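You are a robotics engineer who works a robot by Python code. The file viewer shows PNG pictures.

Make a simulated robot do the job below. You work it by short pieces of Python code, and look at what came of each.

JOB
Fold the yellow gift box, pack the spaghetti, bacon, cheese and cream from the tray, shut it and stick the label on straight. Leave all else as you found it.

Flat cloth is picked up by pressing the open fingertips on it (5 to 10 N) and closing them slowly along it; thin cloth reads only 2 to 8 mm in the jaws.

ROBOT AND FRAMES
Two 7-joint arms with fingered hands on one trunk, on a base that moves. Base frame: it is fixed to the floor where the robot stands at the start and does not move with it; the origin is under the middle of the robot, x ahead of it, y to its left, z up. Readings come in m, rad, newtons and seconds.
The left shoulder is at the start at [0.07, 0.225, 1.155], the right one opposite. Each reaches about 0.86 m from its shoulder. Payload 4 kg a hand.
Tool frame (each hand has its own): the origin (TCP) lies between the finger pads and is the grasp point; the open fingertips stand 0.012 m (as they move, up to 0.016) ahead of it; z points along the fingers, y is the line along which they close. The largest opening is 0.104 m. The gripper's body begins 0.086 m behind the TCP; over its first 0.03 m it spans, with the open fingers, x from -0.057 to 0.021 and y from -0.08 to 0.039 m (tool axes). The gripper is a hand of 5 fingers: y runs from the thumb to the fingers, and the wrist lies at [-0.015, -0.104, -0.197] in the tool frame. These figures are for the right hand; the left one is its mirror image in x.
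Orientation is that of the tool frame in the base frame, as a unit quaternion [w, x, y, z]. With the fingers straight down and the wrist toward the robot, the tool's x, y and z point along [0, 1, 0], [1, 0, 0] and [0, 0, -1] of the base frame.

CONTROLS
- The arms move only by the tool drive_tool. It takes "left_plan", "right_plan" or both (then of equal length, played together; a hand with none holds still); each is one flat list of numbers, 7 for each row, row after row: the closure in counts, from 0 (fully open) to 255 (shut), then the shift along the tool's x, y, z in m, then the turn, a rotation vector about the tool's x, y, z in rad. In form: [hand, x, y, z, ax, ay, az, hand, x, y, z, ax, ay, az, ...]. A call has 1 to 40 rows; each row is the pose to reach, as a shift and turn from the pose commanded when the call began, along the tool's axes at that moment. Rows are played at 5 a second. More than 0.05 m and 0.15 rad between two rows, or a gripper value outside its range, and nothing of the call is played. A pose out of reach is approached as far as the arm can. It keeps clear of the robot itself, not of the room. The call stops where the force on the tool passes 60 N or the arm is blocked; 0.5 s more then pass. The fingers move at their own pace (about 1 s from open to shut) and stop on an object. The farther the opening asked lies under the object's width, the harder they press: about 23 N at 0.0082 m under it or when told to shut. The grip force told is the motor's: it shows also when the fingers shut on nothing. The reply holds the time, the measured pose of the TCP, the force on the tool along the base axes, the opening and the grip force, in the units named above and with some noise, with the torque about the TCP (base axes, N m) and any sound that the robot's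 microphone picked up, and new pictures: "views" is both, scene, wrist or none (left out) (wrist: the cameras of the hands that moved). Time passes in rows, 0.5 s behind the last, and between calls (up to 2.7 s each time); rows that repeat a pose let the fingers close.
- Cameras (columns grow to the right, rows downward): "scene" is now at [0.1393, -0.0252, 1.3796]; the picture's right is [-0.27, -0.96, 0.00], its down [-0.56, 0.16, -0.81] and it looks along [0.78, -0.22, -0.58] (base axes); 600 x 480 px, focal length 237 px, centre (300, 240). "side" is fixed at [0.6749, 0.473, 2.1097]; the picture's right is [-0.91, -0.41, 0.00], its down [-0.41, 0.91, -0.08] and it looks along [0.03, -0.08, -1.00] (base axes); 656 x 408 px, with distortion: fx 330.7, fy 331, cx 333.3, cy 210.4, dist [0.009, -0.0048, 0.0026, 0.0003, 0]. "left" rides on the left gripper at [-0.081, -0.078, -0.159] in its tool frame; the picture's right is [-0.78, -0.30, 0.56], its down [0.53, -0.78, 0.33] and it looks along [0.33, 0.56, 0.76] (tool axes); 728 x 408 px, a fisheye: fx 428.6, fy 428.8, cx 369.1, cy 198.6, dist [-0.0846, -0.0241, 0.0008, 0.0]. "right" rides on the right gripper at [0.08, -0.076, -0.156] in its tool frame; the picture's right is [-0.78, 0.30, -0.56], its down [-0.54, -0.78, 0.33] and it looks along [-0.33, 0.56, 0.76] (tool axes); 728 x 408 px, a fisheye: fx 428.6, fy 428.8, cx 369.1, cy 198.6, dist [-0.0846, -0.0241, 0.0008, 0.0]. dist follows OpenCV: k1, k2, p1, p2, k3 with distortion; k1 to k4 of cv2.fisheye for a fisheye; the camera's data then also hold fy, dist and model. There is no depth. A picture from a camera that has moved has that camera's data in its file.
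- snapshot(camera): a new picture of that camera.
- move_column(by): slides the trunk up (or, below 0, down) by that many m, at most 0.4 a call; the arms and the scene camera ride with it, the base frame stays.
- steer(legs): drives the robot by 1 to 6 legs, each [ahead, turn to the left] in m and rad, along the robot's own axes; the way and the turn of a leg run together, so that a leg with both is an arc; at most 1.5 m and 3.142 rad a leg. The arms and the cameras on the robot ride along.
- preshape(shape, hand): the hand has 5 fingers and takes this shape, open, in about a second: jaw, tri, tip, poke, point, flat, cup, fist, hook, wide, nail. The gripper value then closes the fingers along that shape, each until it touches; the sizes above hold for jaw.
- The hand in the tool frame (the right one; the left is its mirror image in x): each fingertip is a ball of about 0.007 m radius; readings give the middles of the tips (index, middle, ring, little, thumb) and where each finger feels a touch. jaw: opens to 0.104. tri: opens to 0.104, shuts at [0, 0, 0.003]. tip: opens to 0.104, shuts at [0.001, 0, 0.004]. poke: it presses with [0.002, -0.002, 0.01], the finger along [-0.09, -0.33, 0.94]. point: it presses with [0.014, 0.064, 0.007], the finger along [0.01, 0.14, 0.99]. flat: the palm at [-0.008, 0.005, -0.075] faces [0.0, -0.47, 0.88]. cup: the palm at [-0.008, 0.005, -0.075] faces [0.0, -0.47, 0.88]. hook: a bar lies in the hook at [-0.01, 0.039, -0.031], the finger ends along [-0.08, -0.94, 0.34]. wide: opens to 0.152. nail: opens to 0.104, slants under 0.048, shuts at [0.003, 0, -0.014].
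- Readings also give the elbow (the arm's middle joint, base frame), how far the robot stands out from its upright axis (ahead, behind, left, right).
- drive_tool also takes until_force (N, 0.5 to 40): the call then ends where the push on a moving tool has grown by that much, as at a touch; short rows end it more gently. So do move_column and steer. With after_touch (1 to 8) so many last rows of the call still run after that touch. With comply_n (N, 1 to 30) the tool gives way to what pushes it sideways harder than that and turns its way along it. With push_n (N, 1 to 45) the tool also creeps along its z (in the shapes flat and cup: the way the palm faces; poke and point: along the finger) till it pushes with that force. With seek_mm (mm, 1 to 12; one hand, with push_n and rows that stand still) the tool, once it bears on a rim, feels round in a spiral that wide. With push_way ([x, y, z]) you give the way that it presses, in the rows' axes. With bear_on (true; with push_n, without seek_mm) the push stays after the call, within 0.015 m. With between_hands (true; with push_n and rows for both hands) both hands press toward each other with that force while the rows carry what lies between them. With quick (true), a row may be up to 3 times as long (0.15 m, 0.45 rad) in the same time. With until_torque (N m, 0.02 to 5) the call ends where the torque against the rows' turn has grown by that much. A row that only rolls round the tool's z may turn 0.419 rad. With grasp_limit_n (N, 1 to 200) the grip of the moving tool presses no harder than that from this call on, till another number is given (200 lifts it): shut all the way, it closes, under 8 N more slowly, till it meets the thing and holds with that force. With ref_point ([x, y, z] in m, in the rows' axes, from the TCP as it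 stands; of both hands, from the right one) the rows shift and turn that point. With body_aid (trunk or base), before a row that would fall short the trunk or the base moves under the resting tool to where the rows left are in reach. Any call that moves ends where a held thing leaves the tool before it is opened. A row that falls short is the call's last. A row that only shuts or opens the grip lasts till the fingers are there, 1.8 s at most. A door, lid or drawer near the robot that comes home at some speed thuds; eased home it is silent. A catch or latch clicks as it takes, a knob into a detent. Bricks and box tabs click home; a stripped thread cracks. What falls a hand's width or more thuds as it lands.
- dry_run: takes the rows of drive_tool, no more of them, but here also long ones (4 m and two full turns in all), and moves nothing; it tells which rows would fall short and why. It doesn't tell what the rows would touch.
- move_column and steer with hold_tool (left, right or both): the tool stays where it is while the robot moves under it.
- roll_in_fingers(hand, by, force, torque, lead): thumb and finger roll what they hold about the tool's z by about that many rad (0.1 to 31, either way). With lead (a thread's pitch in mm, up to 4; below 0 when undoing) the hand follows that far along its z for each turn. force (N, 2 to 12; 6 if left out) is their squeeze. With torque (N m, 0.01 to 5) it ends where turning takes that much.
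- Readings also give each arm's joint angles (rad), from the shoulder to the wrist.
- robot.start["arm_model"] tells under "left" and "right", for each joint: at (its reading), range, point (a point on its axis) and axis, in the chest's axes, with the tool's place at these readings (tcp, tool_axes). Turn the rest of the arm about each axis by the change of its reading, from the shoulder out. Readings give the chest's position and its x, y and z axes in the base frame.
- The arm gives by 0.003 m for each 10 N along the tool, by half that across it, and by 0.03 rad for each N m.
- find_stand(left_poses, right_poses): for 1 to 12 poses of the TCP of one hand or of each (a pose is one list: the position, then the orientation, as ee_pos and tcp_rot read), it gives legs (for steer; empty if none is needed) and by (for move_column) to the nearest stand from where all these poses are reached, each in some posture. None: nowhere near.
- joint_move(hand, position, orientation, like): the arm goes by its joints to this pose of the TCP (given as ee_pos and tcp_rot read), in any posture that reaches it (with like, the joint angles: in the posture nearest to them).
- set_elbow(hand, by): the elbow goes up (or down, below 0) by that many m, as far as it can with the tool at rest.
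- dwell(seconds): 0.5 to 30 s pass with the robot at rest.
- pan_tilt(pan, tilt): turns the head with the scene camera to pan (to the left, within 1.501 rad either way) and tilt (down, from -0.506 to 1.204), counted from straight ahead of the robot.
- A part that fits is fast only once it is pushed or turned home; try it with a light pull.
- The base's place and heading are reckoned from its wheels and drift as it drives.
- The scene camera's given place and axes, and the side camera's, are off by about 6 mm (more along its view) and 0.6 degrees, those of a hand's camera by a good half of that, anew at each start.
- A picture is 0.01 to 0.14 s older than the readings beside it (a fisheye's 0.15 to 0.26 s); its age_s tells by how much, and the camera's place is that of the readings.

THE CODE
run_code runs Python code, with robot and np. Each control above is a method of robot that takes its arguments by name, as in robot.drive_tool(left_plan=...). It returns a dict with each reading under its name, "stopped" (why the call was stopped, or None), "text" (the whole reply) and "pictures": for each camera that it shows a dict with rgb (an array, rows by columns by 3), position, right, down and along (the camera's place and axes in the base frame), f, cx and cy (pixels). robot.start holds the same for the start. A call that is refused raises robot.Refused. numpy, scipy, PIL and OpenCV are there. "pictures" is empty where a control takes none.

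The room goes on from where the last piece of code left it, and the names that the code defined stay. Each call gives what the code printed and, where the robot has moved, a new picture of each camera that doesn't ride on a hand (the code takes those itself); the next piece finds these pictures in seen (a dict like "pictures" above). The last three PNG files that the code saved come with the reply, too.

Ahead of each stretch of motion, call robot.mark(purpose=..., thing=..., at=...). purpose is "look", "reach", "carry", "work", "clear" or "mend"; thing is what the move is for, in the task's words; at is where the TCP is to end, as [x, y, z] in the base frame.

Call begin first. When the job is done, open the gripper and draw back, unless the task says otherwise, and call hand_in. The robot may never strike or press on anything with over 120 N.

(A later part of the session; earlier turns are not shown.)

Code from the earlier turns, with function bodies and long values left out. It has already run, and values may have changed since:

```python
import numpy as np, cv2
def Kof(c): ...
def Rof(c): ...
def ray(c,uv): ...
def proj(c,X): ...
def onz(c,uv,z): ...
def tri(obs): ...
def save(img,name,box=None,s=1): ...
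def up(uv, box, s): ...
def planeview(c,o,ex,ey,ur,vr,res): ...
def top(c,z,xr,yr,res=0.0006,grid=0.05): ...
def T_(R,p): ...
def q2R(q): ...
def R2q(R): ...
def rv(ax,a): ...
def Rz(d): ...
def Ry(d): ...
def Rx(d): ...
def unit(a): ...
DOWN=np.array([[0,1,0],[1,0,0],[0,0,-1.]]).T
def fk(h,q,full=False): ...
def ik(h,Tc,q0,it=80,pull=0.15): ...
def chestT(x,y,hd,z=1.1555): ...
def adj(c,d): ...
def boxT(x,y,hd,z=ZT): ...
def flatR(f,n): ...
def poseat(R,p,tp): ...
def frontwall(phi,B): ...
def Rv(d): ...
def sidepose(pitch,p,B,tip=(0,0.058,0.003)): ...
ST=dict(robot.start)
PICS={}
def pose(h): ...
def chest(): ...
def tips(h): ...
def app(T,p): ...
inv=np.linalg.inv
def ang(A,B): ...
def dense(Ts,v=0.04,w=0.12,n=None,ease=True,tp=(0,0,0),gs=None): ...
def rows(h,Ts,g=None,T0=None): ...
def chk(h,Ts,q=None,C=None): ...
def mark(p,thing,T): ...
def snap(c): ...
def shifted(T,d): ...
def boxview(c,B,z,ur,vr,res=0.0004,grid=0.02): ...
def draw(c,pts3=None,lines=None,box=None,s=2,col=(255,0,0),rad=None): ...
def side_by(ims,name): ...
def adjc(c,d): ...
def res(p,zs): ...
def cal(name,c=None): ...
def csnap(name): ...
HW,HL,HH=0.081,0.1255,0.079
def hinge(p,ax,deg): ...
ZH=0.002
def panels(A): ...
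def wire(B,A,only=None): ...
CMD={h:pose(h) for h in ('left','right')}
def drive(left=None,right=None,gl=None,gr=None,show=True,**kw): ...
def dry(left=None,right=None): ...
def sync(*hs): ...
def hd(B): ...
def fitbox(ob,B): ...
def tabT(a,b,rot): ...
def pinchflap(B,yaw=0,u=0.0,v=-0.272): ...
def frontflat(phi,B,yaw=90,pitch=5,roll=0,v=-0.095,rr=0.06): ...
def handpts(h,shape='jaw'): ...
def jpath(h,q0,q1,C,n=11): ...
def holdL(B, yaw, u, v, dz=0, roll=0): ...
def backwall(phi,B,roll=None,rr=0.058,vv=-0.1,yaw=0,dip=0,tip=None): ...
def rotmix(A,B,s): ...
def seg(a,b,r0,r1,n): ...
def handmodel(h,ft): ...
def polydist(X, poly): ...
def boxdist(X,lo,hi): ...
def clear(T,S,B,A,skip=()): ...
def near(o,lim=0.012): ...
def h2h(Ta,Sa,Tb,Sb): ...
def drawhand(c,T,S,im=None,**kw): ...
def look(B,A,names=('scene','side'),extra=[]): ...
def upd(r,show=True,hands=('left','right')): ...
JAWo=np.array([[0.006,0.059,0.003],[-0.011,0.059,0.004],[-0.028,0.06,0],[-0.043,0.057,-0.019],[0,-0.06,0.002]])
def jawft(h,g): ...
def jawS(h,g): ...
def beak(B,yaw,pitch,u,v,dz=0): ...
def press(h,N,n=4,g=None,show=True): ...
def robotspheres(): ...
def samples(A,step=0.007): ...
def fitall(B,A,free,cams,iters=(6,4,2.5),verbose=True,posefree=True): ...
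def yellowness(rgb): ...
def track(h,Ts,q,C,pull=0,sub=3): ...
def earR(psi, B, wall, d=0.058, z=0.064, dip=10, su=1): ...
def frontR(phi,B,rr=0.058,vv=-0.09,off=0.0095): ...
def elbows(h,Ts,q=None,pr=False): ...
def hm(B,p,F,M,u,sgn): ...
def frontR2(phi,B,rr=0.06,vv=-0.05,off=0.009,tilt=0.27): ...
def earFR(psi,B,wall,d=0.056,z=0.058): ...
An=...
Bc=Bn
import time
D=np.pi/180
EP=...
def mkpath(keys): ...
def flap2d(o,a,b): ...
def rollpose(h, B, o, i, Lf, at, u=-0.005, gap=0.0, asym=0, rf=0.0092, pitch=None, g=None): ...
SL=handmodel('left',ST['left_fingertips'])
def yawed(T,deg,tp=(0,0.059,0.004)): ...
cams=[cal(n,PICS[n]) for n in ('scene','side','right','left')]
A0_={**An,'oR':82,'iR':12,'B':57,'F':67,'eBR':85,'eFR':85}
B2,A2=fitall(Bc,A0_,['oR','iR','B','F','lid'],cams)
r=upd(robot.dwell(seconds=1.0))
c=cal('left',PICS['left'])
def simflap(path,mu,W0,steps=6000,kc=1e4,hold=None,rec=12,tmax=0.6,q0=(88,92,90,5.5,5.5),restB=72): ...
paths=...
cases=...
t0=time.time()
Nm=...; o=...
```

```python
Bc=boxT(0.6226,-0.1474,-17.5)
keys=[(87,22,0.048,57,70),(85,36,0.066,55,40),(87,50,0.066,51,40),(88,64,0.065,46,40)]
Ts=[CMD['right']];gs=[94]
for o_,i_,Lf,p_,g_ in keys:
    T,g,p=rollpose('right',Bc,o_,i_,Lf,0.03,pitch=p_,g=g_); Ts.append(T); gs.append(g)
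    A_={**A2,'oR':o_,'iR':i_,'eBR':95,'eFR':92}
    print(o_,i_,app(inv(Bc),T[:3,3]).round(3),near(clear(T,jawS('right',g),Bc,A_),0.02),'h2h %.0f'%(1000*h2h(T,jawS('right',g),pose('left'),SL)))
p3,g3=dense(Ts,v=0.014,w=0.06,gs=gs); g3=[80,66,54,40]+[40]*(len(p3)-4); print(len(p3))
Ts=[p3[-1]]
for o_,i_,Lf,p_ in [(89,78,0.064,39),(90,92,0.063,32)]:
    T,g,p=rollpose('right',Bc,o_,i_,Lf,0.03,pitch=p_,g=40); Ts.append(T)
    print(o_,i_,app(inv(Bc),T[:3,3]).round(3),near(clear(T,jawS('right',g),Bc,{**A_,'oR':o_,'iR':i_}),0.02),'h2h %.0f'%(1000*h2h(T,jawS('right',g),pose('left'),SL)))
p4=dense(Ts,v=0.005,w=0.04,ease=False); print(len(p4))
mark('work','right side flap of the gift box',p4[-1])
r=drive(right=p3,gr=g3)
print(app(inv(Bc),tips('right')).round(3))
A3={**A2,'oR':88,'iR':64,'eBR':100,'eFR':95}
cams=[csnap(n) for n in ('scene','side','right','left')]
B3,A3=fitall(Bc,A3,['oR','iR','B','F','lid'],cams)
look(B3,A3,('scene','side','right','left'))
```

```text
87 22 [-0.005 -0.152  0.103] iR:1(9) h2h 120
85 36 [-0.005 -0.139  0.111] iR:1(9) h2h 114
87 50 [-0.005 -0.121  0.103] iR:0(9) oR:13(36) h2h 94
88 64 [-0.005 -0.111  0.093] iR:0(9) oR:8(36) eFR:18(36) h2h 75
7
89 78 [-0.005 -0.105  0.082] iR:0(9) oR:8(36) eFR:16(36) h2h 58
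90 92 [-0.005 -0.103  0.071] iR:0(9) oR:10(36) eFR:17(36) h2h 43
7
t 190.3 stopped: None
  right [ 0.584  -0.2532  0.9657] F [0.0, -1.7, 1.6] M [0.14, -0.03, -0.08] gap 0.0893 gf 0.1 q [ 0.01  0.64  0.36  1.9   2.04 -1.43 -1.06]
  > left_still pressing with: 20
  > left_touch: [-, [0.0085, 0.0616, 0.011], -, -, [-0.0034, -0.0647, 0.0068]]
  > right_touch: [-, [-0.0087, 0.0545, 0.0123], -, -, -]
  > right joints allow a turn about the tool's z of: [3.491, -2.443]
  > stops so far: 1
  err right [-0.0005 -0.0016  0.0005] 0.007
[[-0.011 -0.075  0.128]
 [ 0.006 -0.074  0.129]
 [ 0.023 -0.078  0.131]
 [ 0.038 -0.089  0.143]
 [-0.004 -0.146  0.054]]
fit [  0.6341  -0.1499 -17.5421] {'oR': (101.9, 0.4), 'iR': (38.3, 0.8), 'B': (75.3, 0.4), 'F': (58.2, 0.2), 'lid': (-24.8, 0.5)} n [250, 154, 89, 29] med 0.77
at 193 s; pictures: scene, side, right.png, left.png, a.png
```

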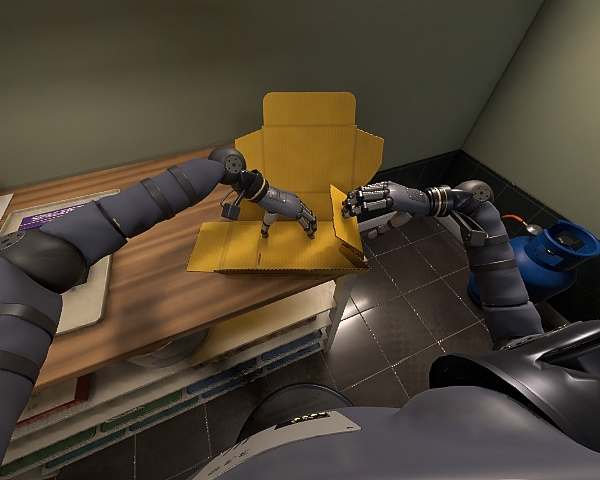

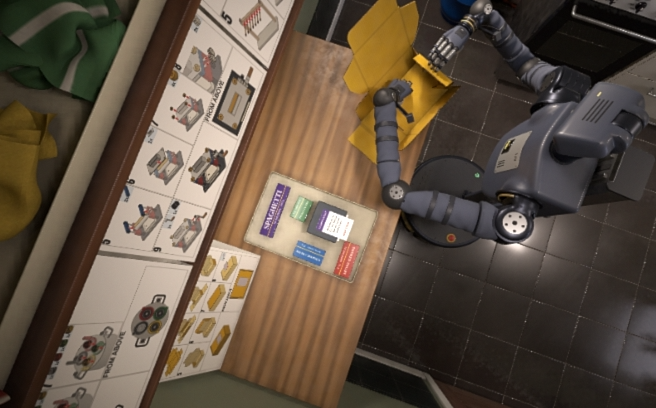

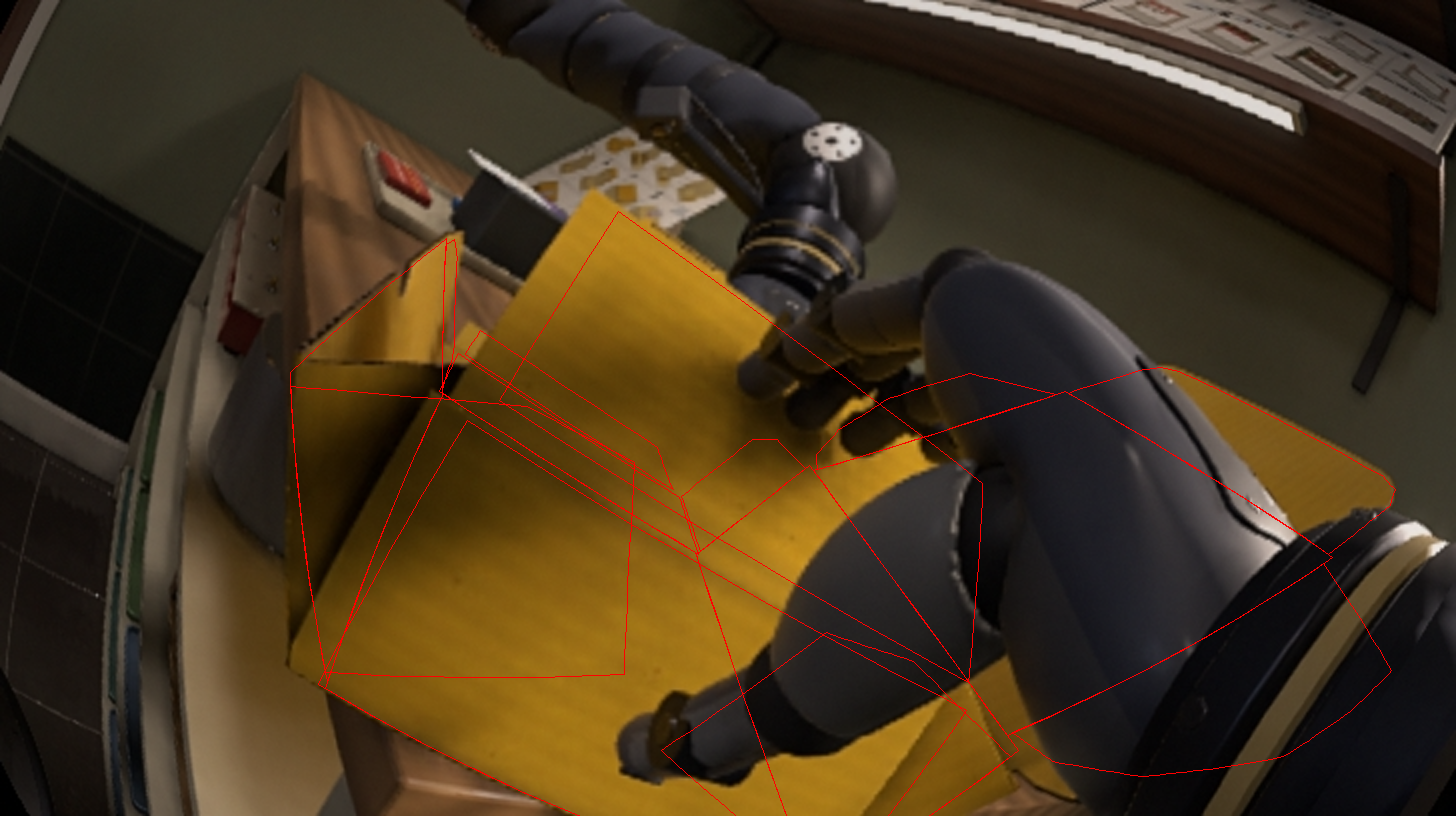

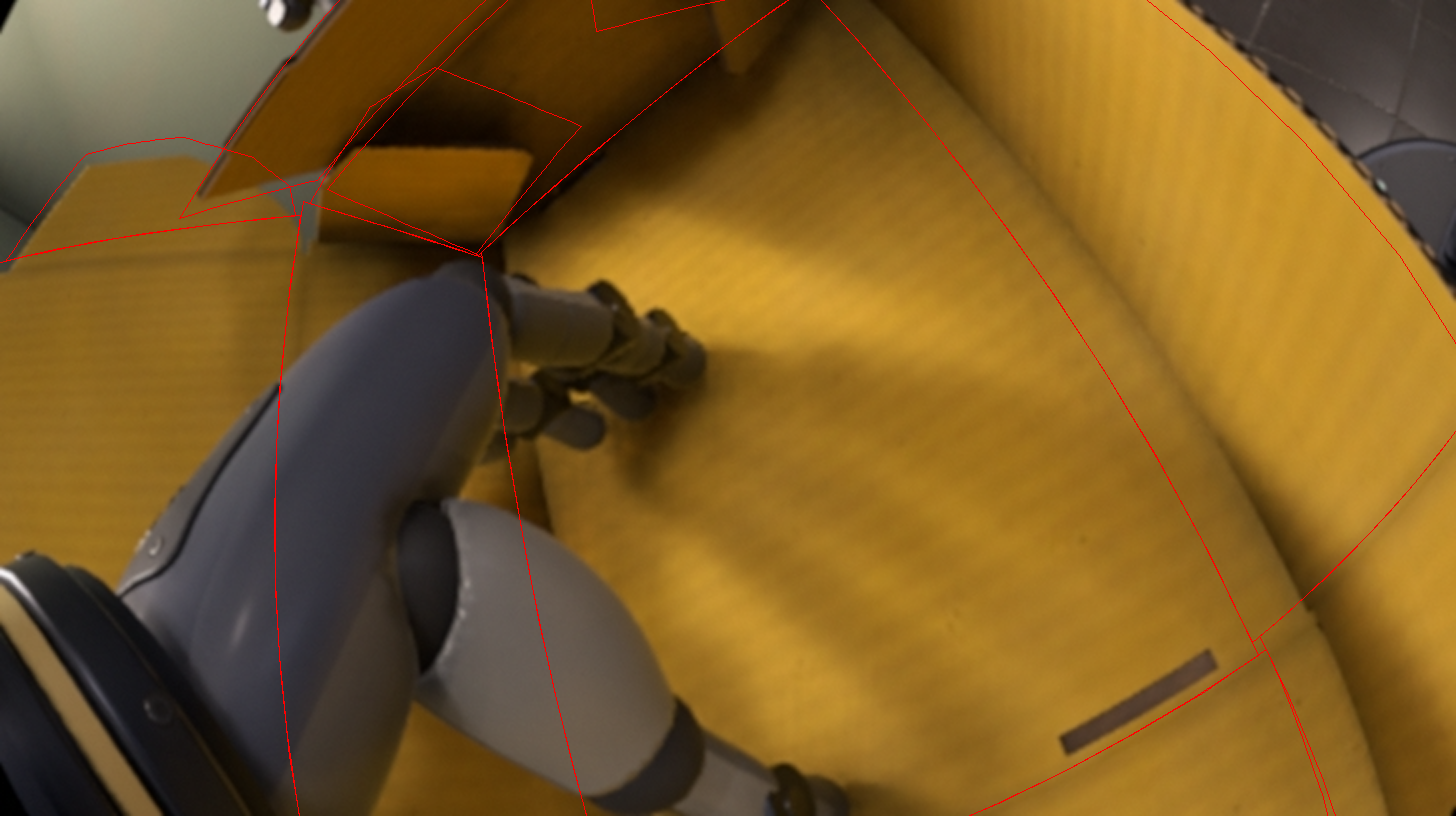

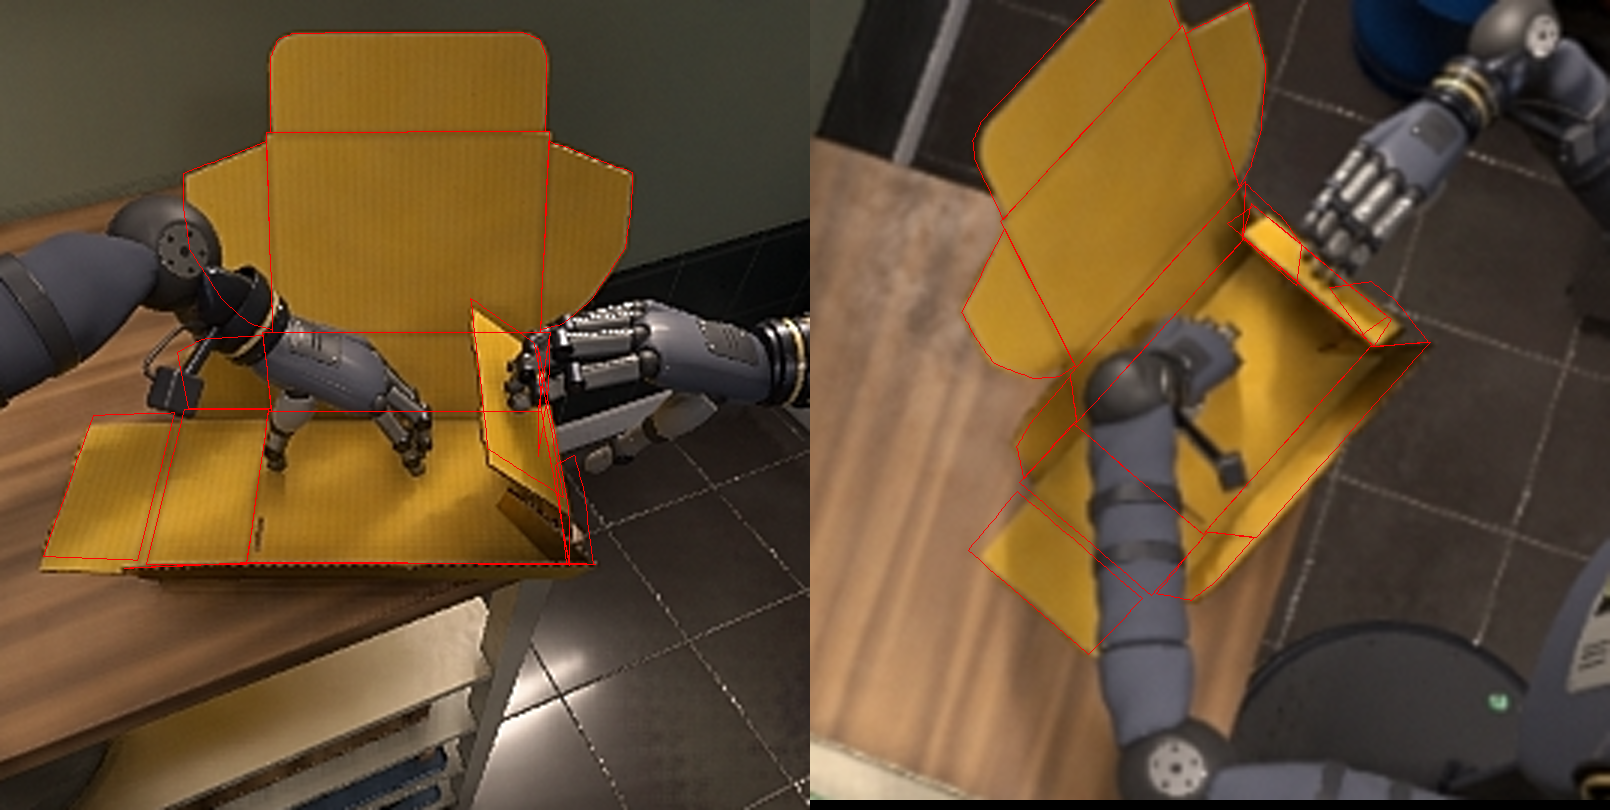

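```python
A3={**A2,'oR':107,'iR':28,'eBR':125,'eFR':125,'F':67}
B3,A3=fitall(Bc,A3,['oR','iR','B','F','lid'],cams,posefree=False)
look(B3,A3,('scene','side','right','left'))
```

```text
fit [  0.6229  -0.1474 -17.5028] {'oR': (102.7, 0.2), 'iR': (37.9, 0.6), 'B': (58.0, 0.6), 'F': (68.4, 0.3), 'lid': (-2.9, 0.9)} n [155, 190, 121, 52] med 0.88
at 196 s; pictures: right.png, left.png, a.png
```

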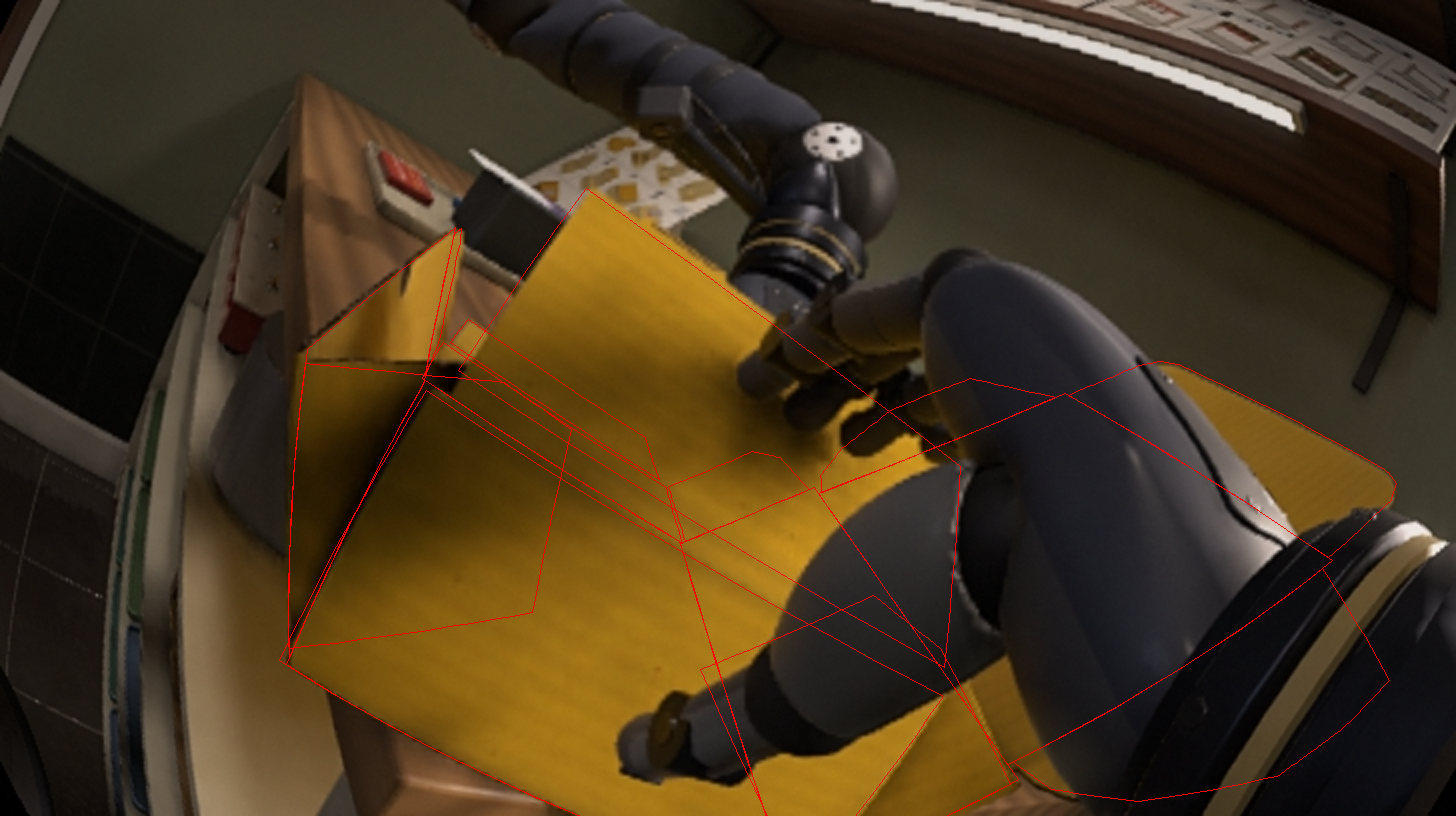

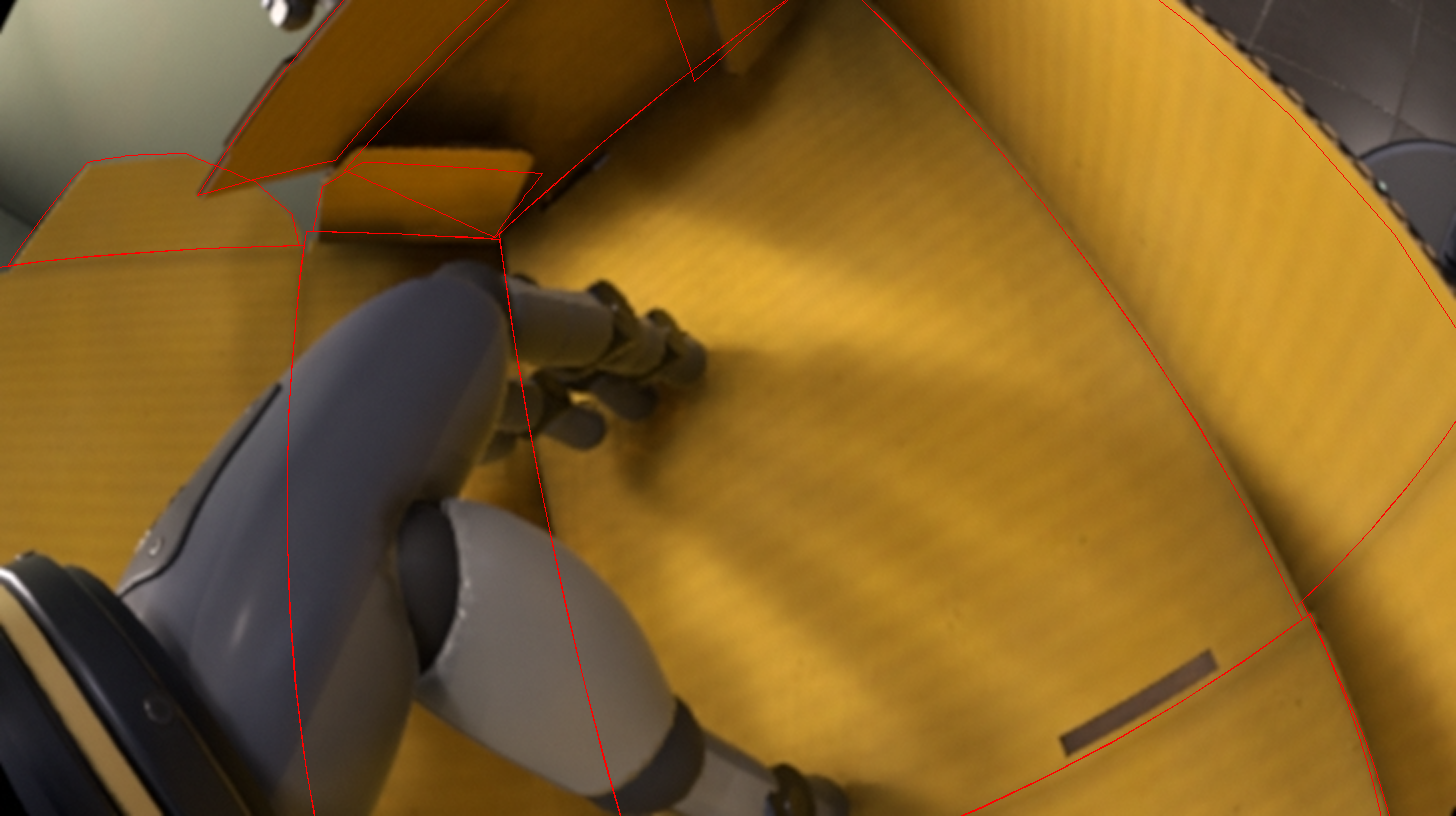

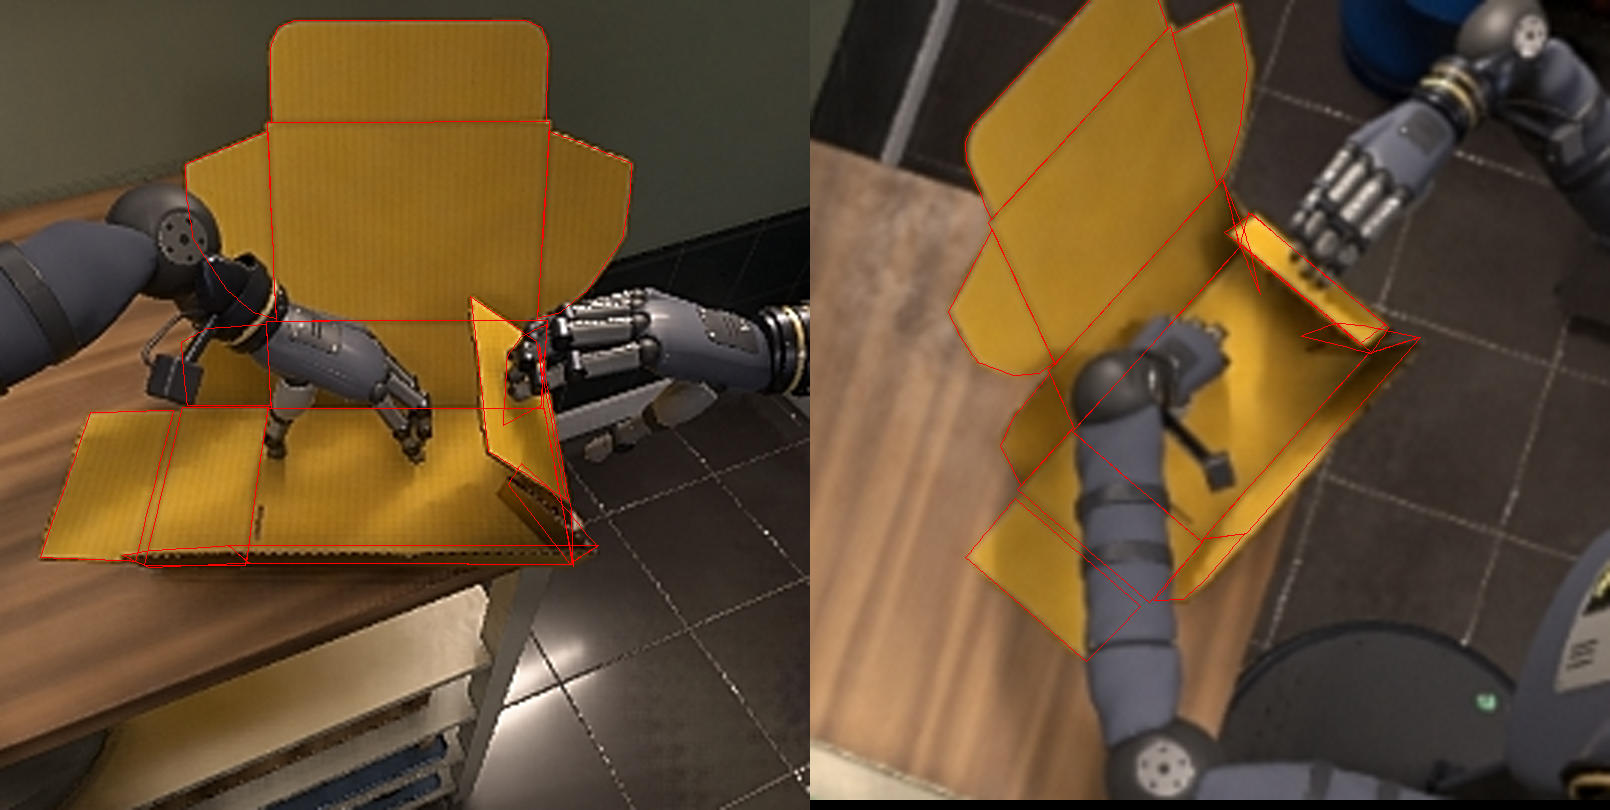

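```python
print(np.array(ST['right_fingertips']),ST['right_finger_gap'])
def twopt(h,B,f,t,nrm,lift=0.0,fi=0):
    # tip fi at f and the thumb at t (box frame); the finger row lies along the plane with normal nrm, the outer fingers lifted by 'lift' deg
    f=np.array(f,float); t=np.array(t,float); dist=np.linalg.norm(f-t)
    gg=np.linspace(0,255,256); dd=[np.linalg.norm(jawft(h,g)[fi]-jawft(h,g)[4]) for g in gg]; g=float(np.interp(-dist,-np.array(dd),gg))
    ft=jawft(h,g); a=unit(ft[fi]-ft[4]); b=unit(np.cross(ft[0]-ft[1],a)); b*=np.sign(b[2]); At=np.array([a,b,np.cross(a,b)]).T
    a2=unit(f-t); row=unit(np.cross(a2,nrm)); b2=unit(np.cross(row,a2)); b2*=-np.sign(b2@np.array(nrm))
    R=np.array([a2,b2,np.cross(a2,b2)]).T@At.T
    best=None
    for sgn in (1,-1):
        R2=rv(a2,np.radians(lift)*sgn)@R; hgt=(R2@(ft[2]-ft[0]))@np.array(nrm)
        if best is None or hgt>best[0]: best=(hgt,R2)
    return B@poseat(best[1],f,ft[fi]),g
def onflap(o,i,L,u,sv=-1,asym=0,rf=0.0092):
    P,d,n=flap2d(o,i/2-asym,i/2+asym); f=P[2]+d[2]*L-n[2]*rf
    return np.array([u,sv*(HL-f[0]),ZH+f[1]]),np.array([0,sv*n[2][0],-n[2][1]])
def thumbat(f,yaw,pitch,dist=0.119):
    return f-dist*np.array([np.sin(np.radians(yaw))*np.cos(np.radians(pitch)),np.cos(np.radians(yaw))*np.cos(np.radians(pitch)),np.sin(np.radians(pitch))])
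A3.update(eBR=118,eFR=128)
Ts=[CMD['right']]; gs=[40]
for o_,i_,L_,u_,yaw_,pit_,dist_,lift_ in [(103,41,0.060,-0.036,0,40,0.119,2),(102,56,0.060,-0.042,12,30,0.119,4),(99,68,0.060,-0.042,32,19,0.119,5),(97,75,0.060,-0.042,50,16,0.119,5),(96,78,0.06,-0.042,62,20,0.115,5)]:
    f,nr=onflap(o_,i_,L_,u_); t=thumbat(f,yaw_,pit_,dist_); T,g=twopt('right',Bc,f,t,nr,lift_); Ts.append(T); gs.append(g)
    print(o_,i_,f.round(3),t.round(3),'g%.0f'%g,'z',(Bc[:3,:3].T@T[:3,2]).round(2),near(clear(T,jawS('right',g),Bc,{**A3,'oR':o_,'iR':i_}),0.02),'h2h %.0f'%(1000*h2h(T,jawS('right',g),pose('left'),SL)))
p5,g5=dense(Ts,v=0.014,w=0.1,gs=gs,tp=JAWo[0]); print(len(p5),np.round(g5))
for q_,e_,m_ in track('right',p5,np.array(ST['right_joint angles']),chest(),0.02)[::3]: print(q_.round(2),round(e_,4),round(m_,2),app(chest(),fk('right',q_,True)[1][3]).round(2))
```

```text
[[ 0.0057  0.0507  0.0035]
 [-0.0113  0.0526  0.0036]
 [-0.0279  0.051  -0.0005]
 [-0.0434  0.0519 -0.0165]
 [-0.0004 -0.0518  0.0029]] 0.0893
103 41 [-0.036 -0.06   0.127] [-0.036 -0.152  0.051] g0 z [ 0.09  0.65 -0.76] iR:0(0) h2h 79
102 56 [-0.042 -0.052  0.115] [-0.063 -0.153  0.056] g0 z [ 0.15  0.49 -0.86] iR:0(0) h2h 70
99 68 [-0.042 -0.051  0.107] [-0.102 -0.147  0.069] g0 z [ 0.2   0.27 -0.94] iR:1(0) F:16(37) eFR:16(36) h2h 70
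97 75 [-0.042 -0.052  0.103] [-0.13  -0.126  0.07 ] g0 z [ 0.24  0.15 -0.96] iR:0(0) F:12(37) eFR:12(36) h2h 71
96 78 [-0.042 -0.053  0.101] [-0.137 -0.104  0.061] g10 z [ 0.33  0.12 -0.94] iR:0(0) eFR:16(9) F:19(37) h2h 71
16 [31. 15.  0.  0.  0.  0.  0.  0.  0.  0.  0.  0.  2.  6.  9. 10.]
[-0.02  0.64  0.38  1.96  2.01 -1.4  -1.03] 0.0 0.56 [ 0.25 -0.43  0.89]
[-0.19  0.67  0.46  2.22  1.81 -1.26 -0.83] 0.0 0.29 [ 0.2  -0.44  0.9 ]
[-0.29  0.73  0.49  2.45  1.5  -1.17 -0.43] 0.0 0.06 [ 0.18 -0.45  0.92]
[-0.3   0.78  0.43  2.51  1.11 -1.25  0.05] 0.0666 0.0 [ 0.18 -0.46  0.93]
[-0.28  0.75  0.23  2.51  0.65 -1.44  0.45] 0.1624 0.0 [ 0.19 -0.45  0.92]
[-0.33  0.68 -0.02  2.51  0.2  -1.54  0.59] 0.2219 0.0 [ 0.17 -0.43  0.9 ]
at 196 s; pictures: none, as the robot has not moved
```

```python
def Ypath(lift,yawf=62):
    Ts=[CMD['right']]; gs=[40]; info=[]
    for o_,i_,L_,u_,yaw_,pit_,dist_,lf in [(103,41,0.058,-0.030,0,40,0.119,2),(100,56,0.058,-0.038,12,30,0.119,2),(95,69,0.058,-0.038,32,19,0.119,lift/2),(91,77,0.058,-0.038,50,16,0.119,lift),(89,80,0.058,-0.038,yawf,20,0.115,lift)]:
        f,nr=onflap(o_,i_,L_,u_); t=thumbat(f,yaw_,pit_,dist_); T,g=twopt('right',Bc,f,t,nr,lf); Ts.append(T); gs.append(g)
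    for o_,i_,t in [(89,80,[-0.0915,-0.098,0.068]),(87,100,[-0.0915,-0.098,0.068]),(86,122,[-0.0915,-0.098,0.066])]:
        f,nr=onflap(o_,i_,0.058,-0.038); T,g=twopt('right',Bc,f,t,nr,lift); Ts.append(T); gs.append(g)
    return Ts,gs
for dz in (0.0,0.10,0.15,0.2):
    C=shifted(chest(),[0,0,dz]); Ts,gs=Ypath(2)
    pp=dense(Ts,v=0.02,w=0.1,ease=False); q=np.array(ST['right_joint angles'])
    for s in np.linspace(0,1,6): q,e,m=ik('right',inv(shifted(chest(),[0,0,dz*s]))@CMD['right'],q,20,0.02)
    tr=track('right',pp,q,C,0.02)
    print(dz,[round(m if e<0.002 else -e,2) for q_,e,m in tr[::2]],tr[-1][0].round(2),app(C,fk('right',tr[-1][0],True)[1][3]).round(2))
    q=np.array(ST['left_joint angles'])
    for s in np.linspace(0,1,6): q,e,m=ik('left',inv(shifted(chest(),[0,0,dz*s]))@CMD['left'],q,20,0.02)
    print('   left',q.round(2),round(e,4),round(m,2))
for T,g in zip(Ts,gs): print(round(g),(Bc[:3,:3].T@T[:3,2]).round(2),app(inv(Bc)@T,[-0.015,-0.104,-0.197]).round(3),app(inv(Bc)@T,[0.08,-0.076,-0.156]).round(3))
```

```text
0.0 [np.float64(0.47), np.float64(0.29), np.float64(0.15), np.float64(0.03), np.float64(-0.05), np.float64(-0.11), np.float64(-0.18), np.float64(-0.17), np.float64(-0.19), np.float64(-0.16), np.float64(-0.11), np.float64(-0.06)] [ 0.18 -0.03 -0.44  2.51 -0.65 -2.01 -0.36] [ 0.31 -0.21  0.83]
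   left [ 1.33  0.17 -1.43  1.28  1.83 -1.14 -0.9 ] 0.0 0.57
0.1 [np.float64(0.64), np.float64(0.44), np.float64(0.29), np.float64(0.16), np.float64(0.03), np.float64(-0.04), np.float64(-0.07), np.float64(-0.04), np.float64(-0.05), np.float64(-0.07), np.float64(-0.05), np.float64(-0.01)] [-0.22 -0.05 -0.36  2.5  -0.64 -1.58 -0.22] [ 0.18 -0.2   0.93]
   left [ 1.18  0.13 -1.48  1.15  1.78 -1.04 -1.05] 0.0 0.53
0.15 [np.float64(0.63), np.float64(0.55), np.float64(0.4), np.float64(0.26), np.float64(0.14), np.float64(0.04), np.float64(0.0), np.float64(0.08), np.float64(0.05), np.float64(0.01), np.float64(0.02), np.float64(0.08)] [-0.4  -0.27 -0.23  2.39 -0.66 -1.23 -0.34] [ 0.13 -0.13  1.  ]
   left [ 1.1   0.09 -1.49  1.04  1.77 -1.   -1.16] 0.0 0.49
0.2 [np.float64(0.62), np.float64(0.69), np.float64(0.52), np.float64(0.38), np.float64(0.26), np.float64(0.17), np.float64(0.14), np.float64(0.23), np.float64(0.2), np.float64(0.16), np.float64(0.08), np.float64(0.0)] [-0.48 -0.4  -0.11  2.26 -0.64 -0.97 -0.4 ] [ 0.11 -0.09  1.08]
   left [ 1.02  0.03 -1.49  0.88  1.78 -0.98 -1.29] 0.0 0.43
40 [-0.    0.72 -0.69] [ 0.01  -0.325  0.155] [-0.085 -0.276  0.147]
0 [ 0.09  0.65 -0.76] [-0.036 -0.317  0.172] [-0.125 -0.26   0.156]
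0 [ 0.11  0.49 -0.86] [-0.078 -0.297  0.207] [-0.158 -0.23   0.187]
0 [ 0.12  0.32 -0.94] [-0.132 -0.262  0.243] [-0.191 -0.175  0.222]
0 [ 0.17  0.23 -0.96] [-0.185 -0.221  0.251] [-0.215 -0.121  0.227]
10 [ 0.27  0.24 -0.93] [-0.22  -0.196  0.236] [-0.227 -0.091  0.217]
114 [ 0.4   0.37 -0.84] [-0.218 -0.21   0.201] [-0.226 -0.103  0.195]
131 [ 0.35  0.01 -0.94] [-0.217 -0.144  0.238] [-0.217 -0.045  0.195]
143 [ 0.23 -0.42 -0.88] [-0.2   -0.055  0.249] [-0.198  0.016  0.169]
at 196 s; pictures: none, as the robot has not moved
```

```python
def rollT(B,f,pitch,psi,g,yaw=0,fi=2):
    R=Rz(yaw)@Rx(pitch)@Rz(90)@DOWN@Rz(psi)
    return B@poseat(R,f,jawft('right',g)[fi])
def settle(T,g,B,o,i,gap=0.0,asym=0):
    # slide along the inner wall's normal until the nearest fingertip touches it
    P,d,n=flap2d(o,i/2-asym,i/2+asym); nr=np.array([0,-n[2][0],-n[2][1]]); p0=np.array([0,-HL+P[2][0],ZH+P[2][1]]); dv=np.array([0,d[2][0],d[2][1]])
    X=app(inv(B)@T,jawft('right',g)[:4]); hgt=(X-p0)@nr-0.0092; L=(X-p0)@dv; j=hgt.argmin()
    return shifted(T,-B[:3,:3]@nr*(hgt[j]-gap)),j,L.round(3),((hgt-hgt[j])*1000).round(0)
def Ypath2(pr=False):
    Ts=[CMD['right']]; gs=[40]
    for o_,i_,L_,u_,pit_,psi_,g_,yw in [(103,41,0.055,0.0,42,0,0,0),(100,56,0.055,-0.012,36,12,0,0),(95,69,0.055,-0.012,30,32,0,0),(91,77,0.055,-0.012,30,50,0,0),(89,80,0.055,-0.012,36,60,0,0),
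        (89,80,0.055,-0.012,30,54,80,0),(87,100,0.053,-0.012,18,56,88,0),(86,118,0.05,-0.012,4,58,92,0)]:
        f,nr=onflap(o_,i_,L_,u_); T=rollT(Bc,f,pit_,psi_,g_,yw); T,j,L,hh=settle(T,g_,Bc,o_,i_); Ts.append(T); gs.append(g_)
        if pr:
            A_={**A3,'oR':o_,'iR':i_,**({'F':88,'eFR':92} if g_>50 else {})}
            print(o_,i_,'tip',j,L,hh,'thumb',app(inv(Bc)@T,jawft('right',g_)[4]).round(3),'wr',app(inv(Bc)@T,[-0.015,-0.104,-0.197]).round(2),near(clear(T,jawS('right',g_),Bc,A_),0.015))
    return Ts,gs
Ts,gs=Ypath2(True)
for dz in (0.0,0.08,0.12,0.16):
    C=shifted(chest(),[0,0,dz])
    pp=dense(Ts,v=0.02,w=0.1,ease=False); q=np.array(ST['right_joint angles'])
    for s in np.linspace(0,1,6): q,e,m=ik('right',inv(shifted(chest(),[0,0,dz*s]))@CMD['right'],q,20,0.02)
    tr=track('right',pp,q,C,0.02)
    print(dz,*[round(m if e<0.002 else -e,2) for q_,e,m in tr[::2]],tr[-1][0].round(2),app(C,fk('right',tr[-1][0],True)[1][3]).round(2))
for turn,back in ((-20,0),(-25,0.05),(-15,0.05)):
    def Cs(s): return T_(Rz(turn*s),[0.163-back*s,0,0])@T_(np.eye(3),[-0.163,0,0])@chest()
    q=np.array(ST['right_joint angles']); ql=np.array(ST['left_joint angles'])
    for s in np.linspace(0,1,6):
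        q,e,m=ik('right',inv(Cs(s))@CMD['right'],q,20,0.02); ql,el,ml=ik('left',inv(Cs(s))@CMD['left'],ql,20,0.02)
    tr=track('right',pp,q,Cs(1),0.02)
    print(turn,back,*[round(m if e<0.002 else -e,2) for q_,e,m in tr[::2]],tr[-1][0].round(2),app(Cs(1),fk('right',tr[-1][0],True)[1][3]).round(2),'left',ql.round(2),round(el,3))
```

```text
103 41 tip 1 [0.054 0.054 0.055 0.05 ] [ 1.  0.  4. 23.] thumb [-0.028 -0.155  0.046] wr [-0.01 -0.32  0.16] iR:0(9)
100 56 tip 1 [0.062 0.058 0.055 0.045] [ 2.  0.  3. 21.] thumb [-0.064 -0.151  0.052] wr [-0.06 -0.31  0.19] iR:1(9)
95 69 tip 1 [0.072 0.064 0.055 0.04 ] [ 3.  0.  2. 18.] thumb [-0.099 -0.138  0.067] wr [-0.11 -0.28  0.22] iR:1(9) eFR:8(36) F:8(36)
91 77 tip 2 [0.08  0.068 0.055 0.036] [ 5.  0.  0. 14.] thumb [-0.122 -0.114  0.077] wr [-0.15 -0.25  0.23] iR:1(18) F:3(36) eFR:7(36)
89 80 tip 2 [0.083 0.07  0.055 0.034] [10.  2.  0. 11.] thumb [-0.13  -0.097  0.083] wr [-0.16 -0.24  0.22] iR:0(18) F:13(36)
89 80 tip 2 [0.081 0.069 0.055 0.037] [ 6.  0.  0. 12.] thumb [-0.099 -0.094  0.089] wr [-0.14 -0.24  0.24] iR:1(18) F:9(36)
87 100 tip 2 [0.079 0.067 0.053 0.034] [9. 2. 0. 9.] thumb [-0.097 -0.092  0.078] wr [-0.14 -0.2   0.26] iR:0(18) F:5(36)
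86 118 tip 2 [0.076 0.064 0.05  0.03 ] [10.  3.  0.  8.] thumb [-0.097 -0.095  0.069] wr [-0.14 -0.16  0.27] iR:1(18) F:3(37)
0.0 0.53 0.36 0.23 0.11 0.01 -0.03 -0.05 -0.03 -0.04 -0.04 [ 0.37  0.97 -0.3   2.51  0.88 -1.61  0.8 ] [ 0.32 -0.49  0.98]
0.08 0.58 0.48 0.34 0.22 0.12 0.04 0.01 0.02 -0.01 -0.01 [-0.04  0.64 -0.14  2.51  0.55 -1.57  0.44] [ 0.24 -0.42  0.97]
0.12 0.57 0.56 0.42 0.3 0.2 0.12 0.1 0.09 0.05 0.04 [-0.17  0.49 -0.09  2.47  0.44 -1.48  0.26] [ 0.2  -0.38  0.98]
0.16 0.56 0.66 0.52 0.39 0.29 0.22 0.19 0.17 0.14 0.13 [-0.26  0.36 -0.05  2.39  0.37 -1.38  0.1 ] [ 0.17 -0.34  1.01]
-20 0 0.57 0.59 0.45 0.33 0.23 0.15 0.12 0.17 0.17 0.19 [ 0.75  0.53 -0.73  2.33  0.79 -1.67  0.62] [ 0.29 -0.45  0.95] left [ 1.31  0.71 -1.42  1.69  1.78 -1.01 -0.7 ] 0.0
-25 0.05 0.55 0.66 0.69 0.57 0.47 0.39 0.36 0.42 0.42 0.43 [ 0.88  0.39 -0.84  2.07  0.79 -1.58  0.53] [ 0.26 -0.44  0.97] left [ 1.29  0.79 -1.37  1.57  1.85 -1.06 -0.82] 0.0
-15 0.05 0.58 0.69 0.54 0.42 0.33 0.25 0.22 0.27 0.27 0.29 [ 0.77  0.57 -0.68  2.22  0.79 -1.63  0.59] [ 0.28 -0.45  0.96] left [ 1.32  0.51 -1.38  1.37  1.85 -1.12 -0.9 ] 0.0
at 196 s; pictures: none, as the robot has not moved
```

```python
def twopt(h,B,f,t,nrm,lift=0.0,fi=0):
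    f=np.array(f,float); t=np.array(t,float); dist=np.linalg.norm(f-t)
    gg=np.linspace(0,255,256); dd=[np.linalg.norm(jawft(h,g)[fi]-jawft(h,g)[4]) for g in gg]; g=float(np.interp(-dist,-np.array(dd),gg))
    ft=jawft(h,g); a=unit(ft[fi]-ft[4]); b=unit(np.cross(ft[1]-ft[2],a)); b*=np.sign(b[2]); At=np.array([a,b,np.cross(a,b)]).T
    a2=unit(f-t); row=unit(np.cross(a2,nrm)); b2=unit(np.cross(row,a2)); b2*=-np.sign(b2@np.array(nrm))
    R=np.array([a2,b2,np.cross(a2,b2)]).T@At.T
    c=[rv(a2,np.radians(abs(lift))*s)@R for s in (1,-1)]; hg=[(R2@(ft[2]-ft[0]))@np.array(nrm)*np.sign(lift) for R2 in c]
    return B@poseat(c[int(np.argmax(hg))],f,ft[fi]),g
def Ypath3(pr=False,ur=-0.012):
    Ts=[CMD['right']]; gs=[40]
    for o_,i_,L_,u_,th,lf in [(103,41,0.056,0.0,(14,39),3),(100,56,0.056,ur,(26,29),0),(95,69,0.056,ur,(44,19),-4),(91,77,0.056,ur,(60,16),-7),(89,80,0.056,ur,(73,19),-8),
        (89,80,0.056,ur,[-0.0915,-0.098,0.066],-8),(87,100,0.054,ur,[-0.0915,-0.098,0.066],-10),(86,118,0.052,ur,[-0.0915,-0.098,0.066],-16)]:
        f,nr=onflap(o_,i_,L_,u_); t=thumbat(f,th[0],th[1],0.1225) if len(th)==2 else np.array(th)
        T,g=twopt('right',Bc,f,t,nr,lf,fi=2); T,j,L,hh=settle(T,g,Bc,o_,i_); Ts.append(T); gs.append(g)
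        if pr:
            A_={**A3,'oR':o_,'iR':i_,**({'F':88,'eFR':92} if g>50 else {})}
            print(o_,i_,'g%.0f tip'%g,j,L,hh,'thumb',app(inv(Bc)@T,jawft('right',g)[4]).round(3),'wr',app(inv(Bc)@T,[-0.015,-0.104,-0.197]).round(2),near(clear(T,jawS('right',g),Bc,A_),0.015),'h2h %.0f'%(1000*h2h(T,jawS('right',g),pose('left'),SL)))
    return Ts,gs
Ts,gs=Ypath3(True)
pp=dense(Ts,v=0.02,w=0.1,ease=False)
for dz in (0.14,0.18,0.22):
    C=shifted(chest(),[0,0,dz]); q=np.array(ST['right_joint angles'])
    for s in np.linspace(0,1,6): q,e,m=ik('right',inv(shifted(chest(),[0,0,dz*s]))@CMD['right'],q,20,0.02)
    tr=track('right',pp,q,C,0.02)
    print(dz,*[round(m if e<0.002 else -e,2) for q_,e,m in tr[::2]],tr[-1][0].round(2),app(C,fk('right',tr[-1][0],True)[1][3]).round(2))
for turn,back in ((-20,0.04),(-25,0.05)):
    def Cs(s): return T_(Rz(turn*s),[0.163-back*s,0,0])@T_(np.eye(3),[-0.163,0,0])@chest()
    q=np.array(ST['right_joint angles']); ql=np.array(ST['left_joint angles'])
    for s in np.linspace(0,1,6):
        q,e,m=ik('right',inv(Cs(s))@CMD['right'],q,20,0.02); ql,el,ml=ik('left',inv(Cs(s))@CMD['left'],ql,20,0.02)
    tr=track('right',pp,q,Cs(1),0.02)
    print(turn,back,*[round(m if e<0.002 else -e,2) for q_,e,m in tr[::2]],tr[-1][0].round(2),app(Cs(1),fk('right',tr[-1][0],True)[1][3]).round(2),'left',ql.round(2),round(el,3))
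```

```text
103 41 g2 tip 1 [0.053 0.054 0.056 0.052] [ 4.  0.  1. 17.] thumb [-0.023 -0.157  0.049] wr [ 0.03 -0.32  0.17] iR:0(9) h2h 73
100 56 g2 tip 1 [0.06  0.058 0.056 0.048] [ 4.  0.  1. 15.] thumb [-0.059 -0.156  0.057] wr [-0.02 -0.31  0.19] iR:1(9) h2h 69
95 69 g2 tip 2 [0.07  0.063 0.056 0.042] [ 6.  1.  0. 13.] thumb [-0.092 -0.146  0.07 ] wr [-0.07 -0.29  0.21] iR:1(18) h2h 67
91 77 g2 tip 2 [0.077 0.067 0.056 0.038] [ 7.  1.  0. 12.] thumb [-0.114 -0.125  0.073] wr [-0.12 -0.27  0.22] F:-3(36) eFR:-3(36) iR:0(18) h2h 67
89 80 g2 tip 2 [0.082 0.07  0.056 0.035] [ 7.  1.  0. 12.] thumb [-0.123 -0.102  0.066] wr [-0.17 -0.25  0.2 ] iR:1(18) F:2(37) eFR:11(37) h2h 65
89 80 g75 tip 1 [0.078 0.068 0.056 0.038] [ 5.  0.  0. 11.] thumb [-0.091 -0.098  0.066] wr [-0.15 -0.26  0.19] F:-0(37) iR:1(9) eFR:7(38) oR:10(38) h2h 67
87 100 g91 tip 2 [0.078 0.067 0.054 0.035] [ 6.  1.  0. 10.] thumb [-0.091 -0.098  0.066] wr [-0.15 -0.22  0.23] F:-1(37) iR:0(18) eFR:13(38) h2h 56
86 118 g101 tip 2 [0.076 0.065 0.052 0.033] [11.  3.  0.  7.] thumb [-0.091 -0.098  0.066] wr [-0.13 -0.17  0.26] F:-2(37) iR:0(18) h2h 52
0.14 0.49 0.52 0.65 0.51 0.39 0.28 0.2 0.29 0.19 0.12 0.11 [-0.25  0.45 -0.01  2.4   0.55 -1.34  0.08] [ 0.18 -0.37  1.  ]
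0.18 0.47 0.51 0.66 0.61 0.49 0.38 0.31 0.4 0.29 0.22 0.2 [-0.32  0.35  0.01  2.31  0.51 -1.25 -0.06] [ 0.15 -0.34  1.03]
0.22 0.46 0.5 0.65 0.72 0.6 0.49 0.43 0.53 0.41 0.33 0.3 [-0.35  0.26  0.03  2.21  0.49 -1.15 -0.18] [ 0.14 -0.31  1.07]
-20 0.04 0.48 0.48 0.59 0.66 0.52 0.38 0.25 0.33 0.29 0.29 0.34 [ 0.78  0.53 -0.72  2.17  0.87 -1.52  0.47] [ 0.26 -0.45  0.96] left [ 1.3   0.66 -1.39  1.52  1.84 -1.07 -0.82] 0.0
-25 0.05 0.46 0.46 0.57 0.68 0.64 0.49 0.35 0.44 0.4 0.4 0.45 [ 0.86  0.43 -0.81  2.06  0.88 -1.48  0.43] [ 0.25 -0.45  0.97] left [ 1.29  0.79 -1.37  1.57  1.85 -1.06 -0.82] 0.0
at 196 s; pictures: none, as the robot has not moved
```

```python
Ts,gs=Ypath3(True,ur=-0.027)
mark('work','right side flap of the gift box',Ts[5])
r=upd(robot.move_column(by=0.17,hold_tool='both'))
print(ST['chest position'],pose('left')[:3,3]-CMD['left'][:3,3],pose('right')[:3,3]-CMD['right'][:3,3],ang(pose('right'),CMD['right']),ST['left_elbow'],ST['right_elbow'])
look(Bc,A3,('scene','side'))
```

```text
103 41 g2 tip 1 [0.053 0.054 0.056 0.052] [ 4.  0.  1. 17.] thumb [-0.023 -0.157  0.049] wr [ 0.03 -0.32  0.17] iR:0(9) h2h 73
100 56 g2 tip 1 [0.06  0.058 0.056 0.048] [ 4.  0.  1. 15.] thumb [-0.074 -0.156  0.057] wr [-0.03 -0.31  0.19] iR:1(9) h2h 75
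95 69 g2 tip 2 [0.07  0.063 0.056 0.042] [ 6.  1.  0. 13.] thumb [-0.107 -0.146  0.07 ] wr [-0.08 -0.29  0.21] iR:1(18) eFR:14(36) F:14(36) h2h 73
91 77 g2 tip 2 [0.077 0.067 0.056 0.038] [ 7.  1.  0. 12.] thumb [-0.129 -0.125  0.073] wr [-0.14 -0.27  0.22] iR:0(18) F:10(37) eFR:11(36) h2h 74
89 80 g2 tip 2 [0.082 0.07  0.056 0.035] [ 7.  1.  0. 12.] thumb [-0.138 -0.102  0.066] wr [-0.18 -0.25  0.2 ] iR:1(18) h2h 74
89 80 g107 tip 1 [0.075 0.066 0.056 0.039] [ 4.  0.  1. 11.] thumb [-0.091 -0.098  0.067] wr [-0.14 -0.28  0.17] F:-0(36) iR:1(9) eFR:7(38) oR:9(38) h2h 76
87 100 g126 tip 2 [0.075 0.065 0.054 0.037] [ 5.  0.  0. 10.] thumb [-0.091 -0.098  0.066] wr [-0.15 -0.23  0.23] F:-0(36) iR:0(18) eFR:12(38) h2h 67
86 118 g138 tip 2 [0.073 0.063 0.052 0.035] [9. 2. 0. 7.] thumb [-0.091 -0.098  0.066] wr [-0.13 -0.19  0.26] F:-1(37) iR:0(18) h2h 62
t 199.3 stopped: None
  left [ 0.6621 -0.1053  0.8914] F [-0.1, 3.1, 21.7] M [-0.26, 0.02, -0.06] gap 0.0912 gf 0.1 q [ 1.1   0.06 -1.56  0.98  1.84 -0.96 -1.21]
  right [ 0.5824 -0.2519  0.9668] F [0.0, -1.9, 2.2] M [0.09, -0.08, 0.01] gap 0.0881 gf 0.0 q [-0.06  0.49  0.24  1.54  1.94 -1.5  -1.53]
  > left_still pressing with: 20
  > left_touch: [-, [0.0091, 0.062, 0.0106], -, -, [-0.0037, -0.0646, 0.008]]
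  > right_touch: [-, [-0.0096, 0.052, 0.0127], -, -, -]
  > stops so far: 1
[0.1594, 0.0006, 1.3242] [-0.0012 -0.0011  0.001 ] [-0.0021 -0.0003  0.0016] 0.009844383604570189 [0.527, 0.229, 1.1778] [0.2366, -0.383, 1.0336]
at 200 s; pictures: scene, side, a.png
```

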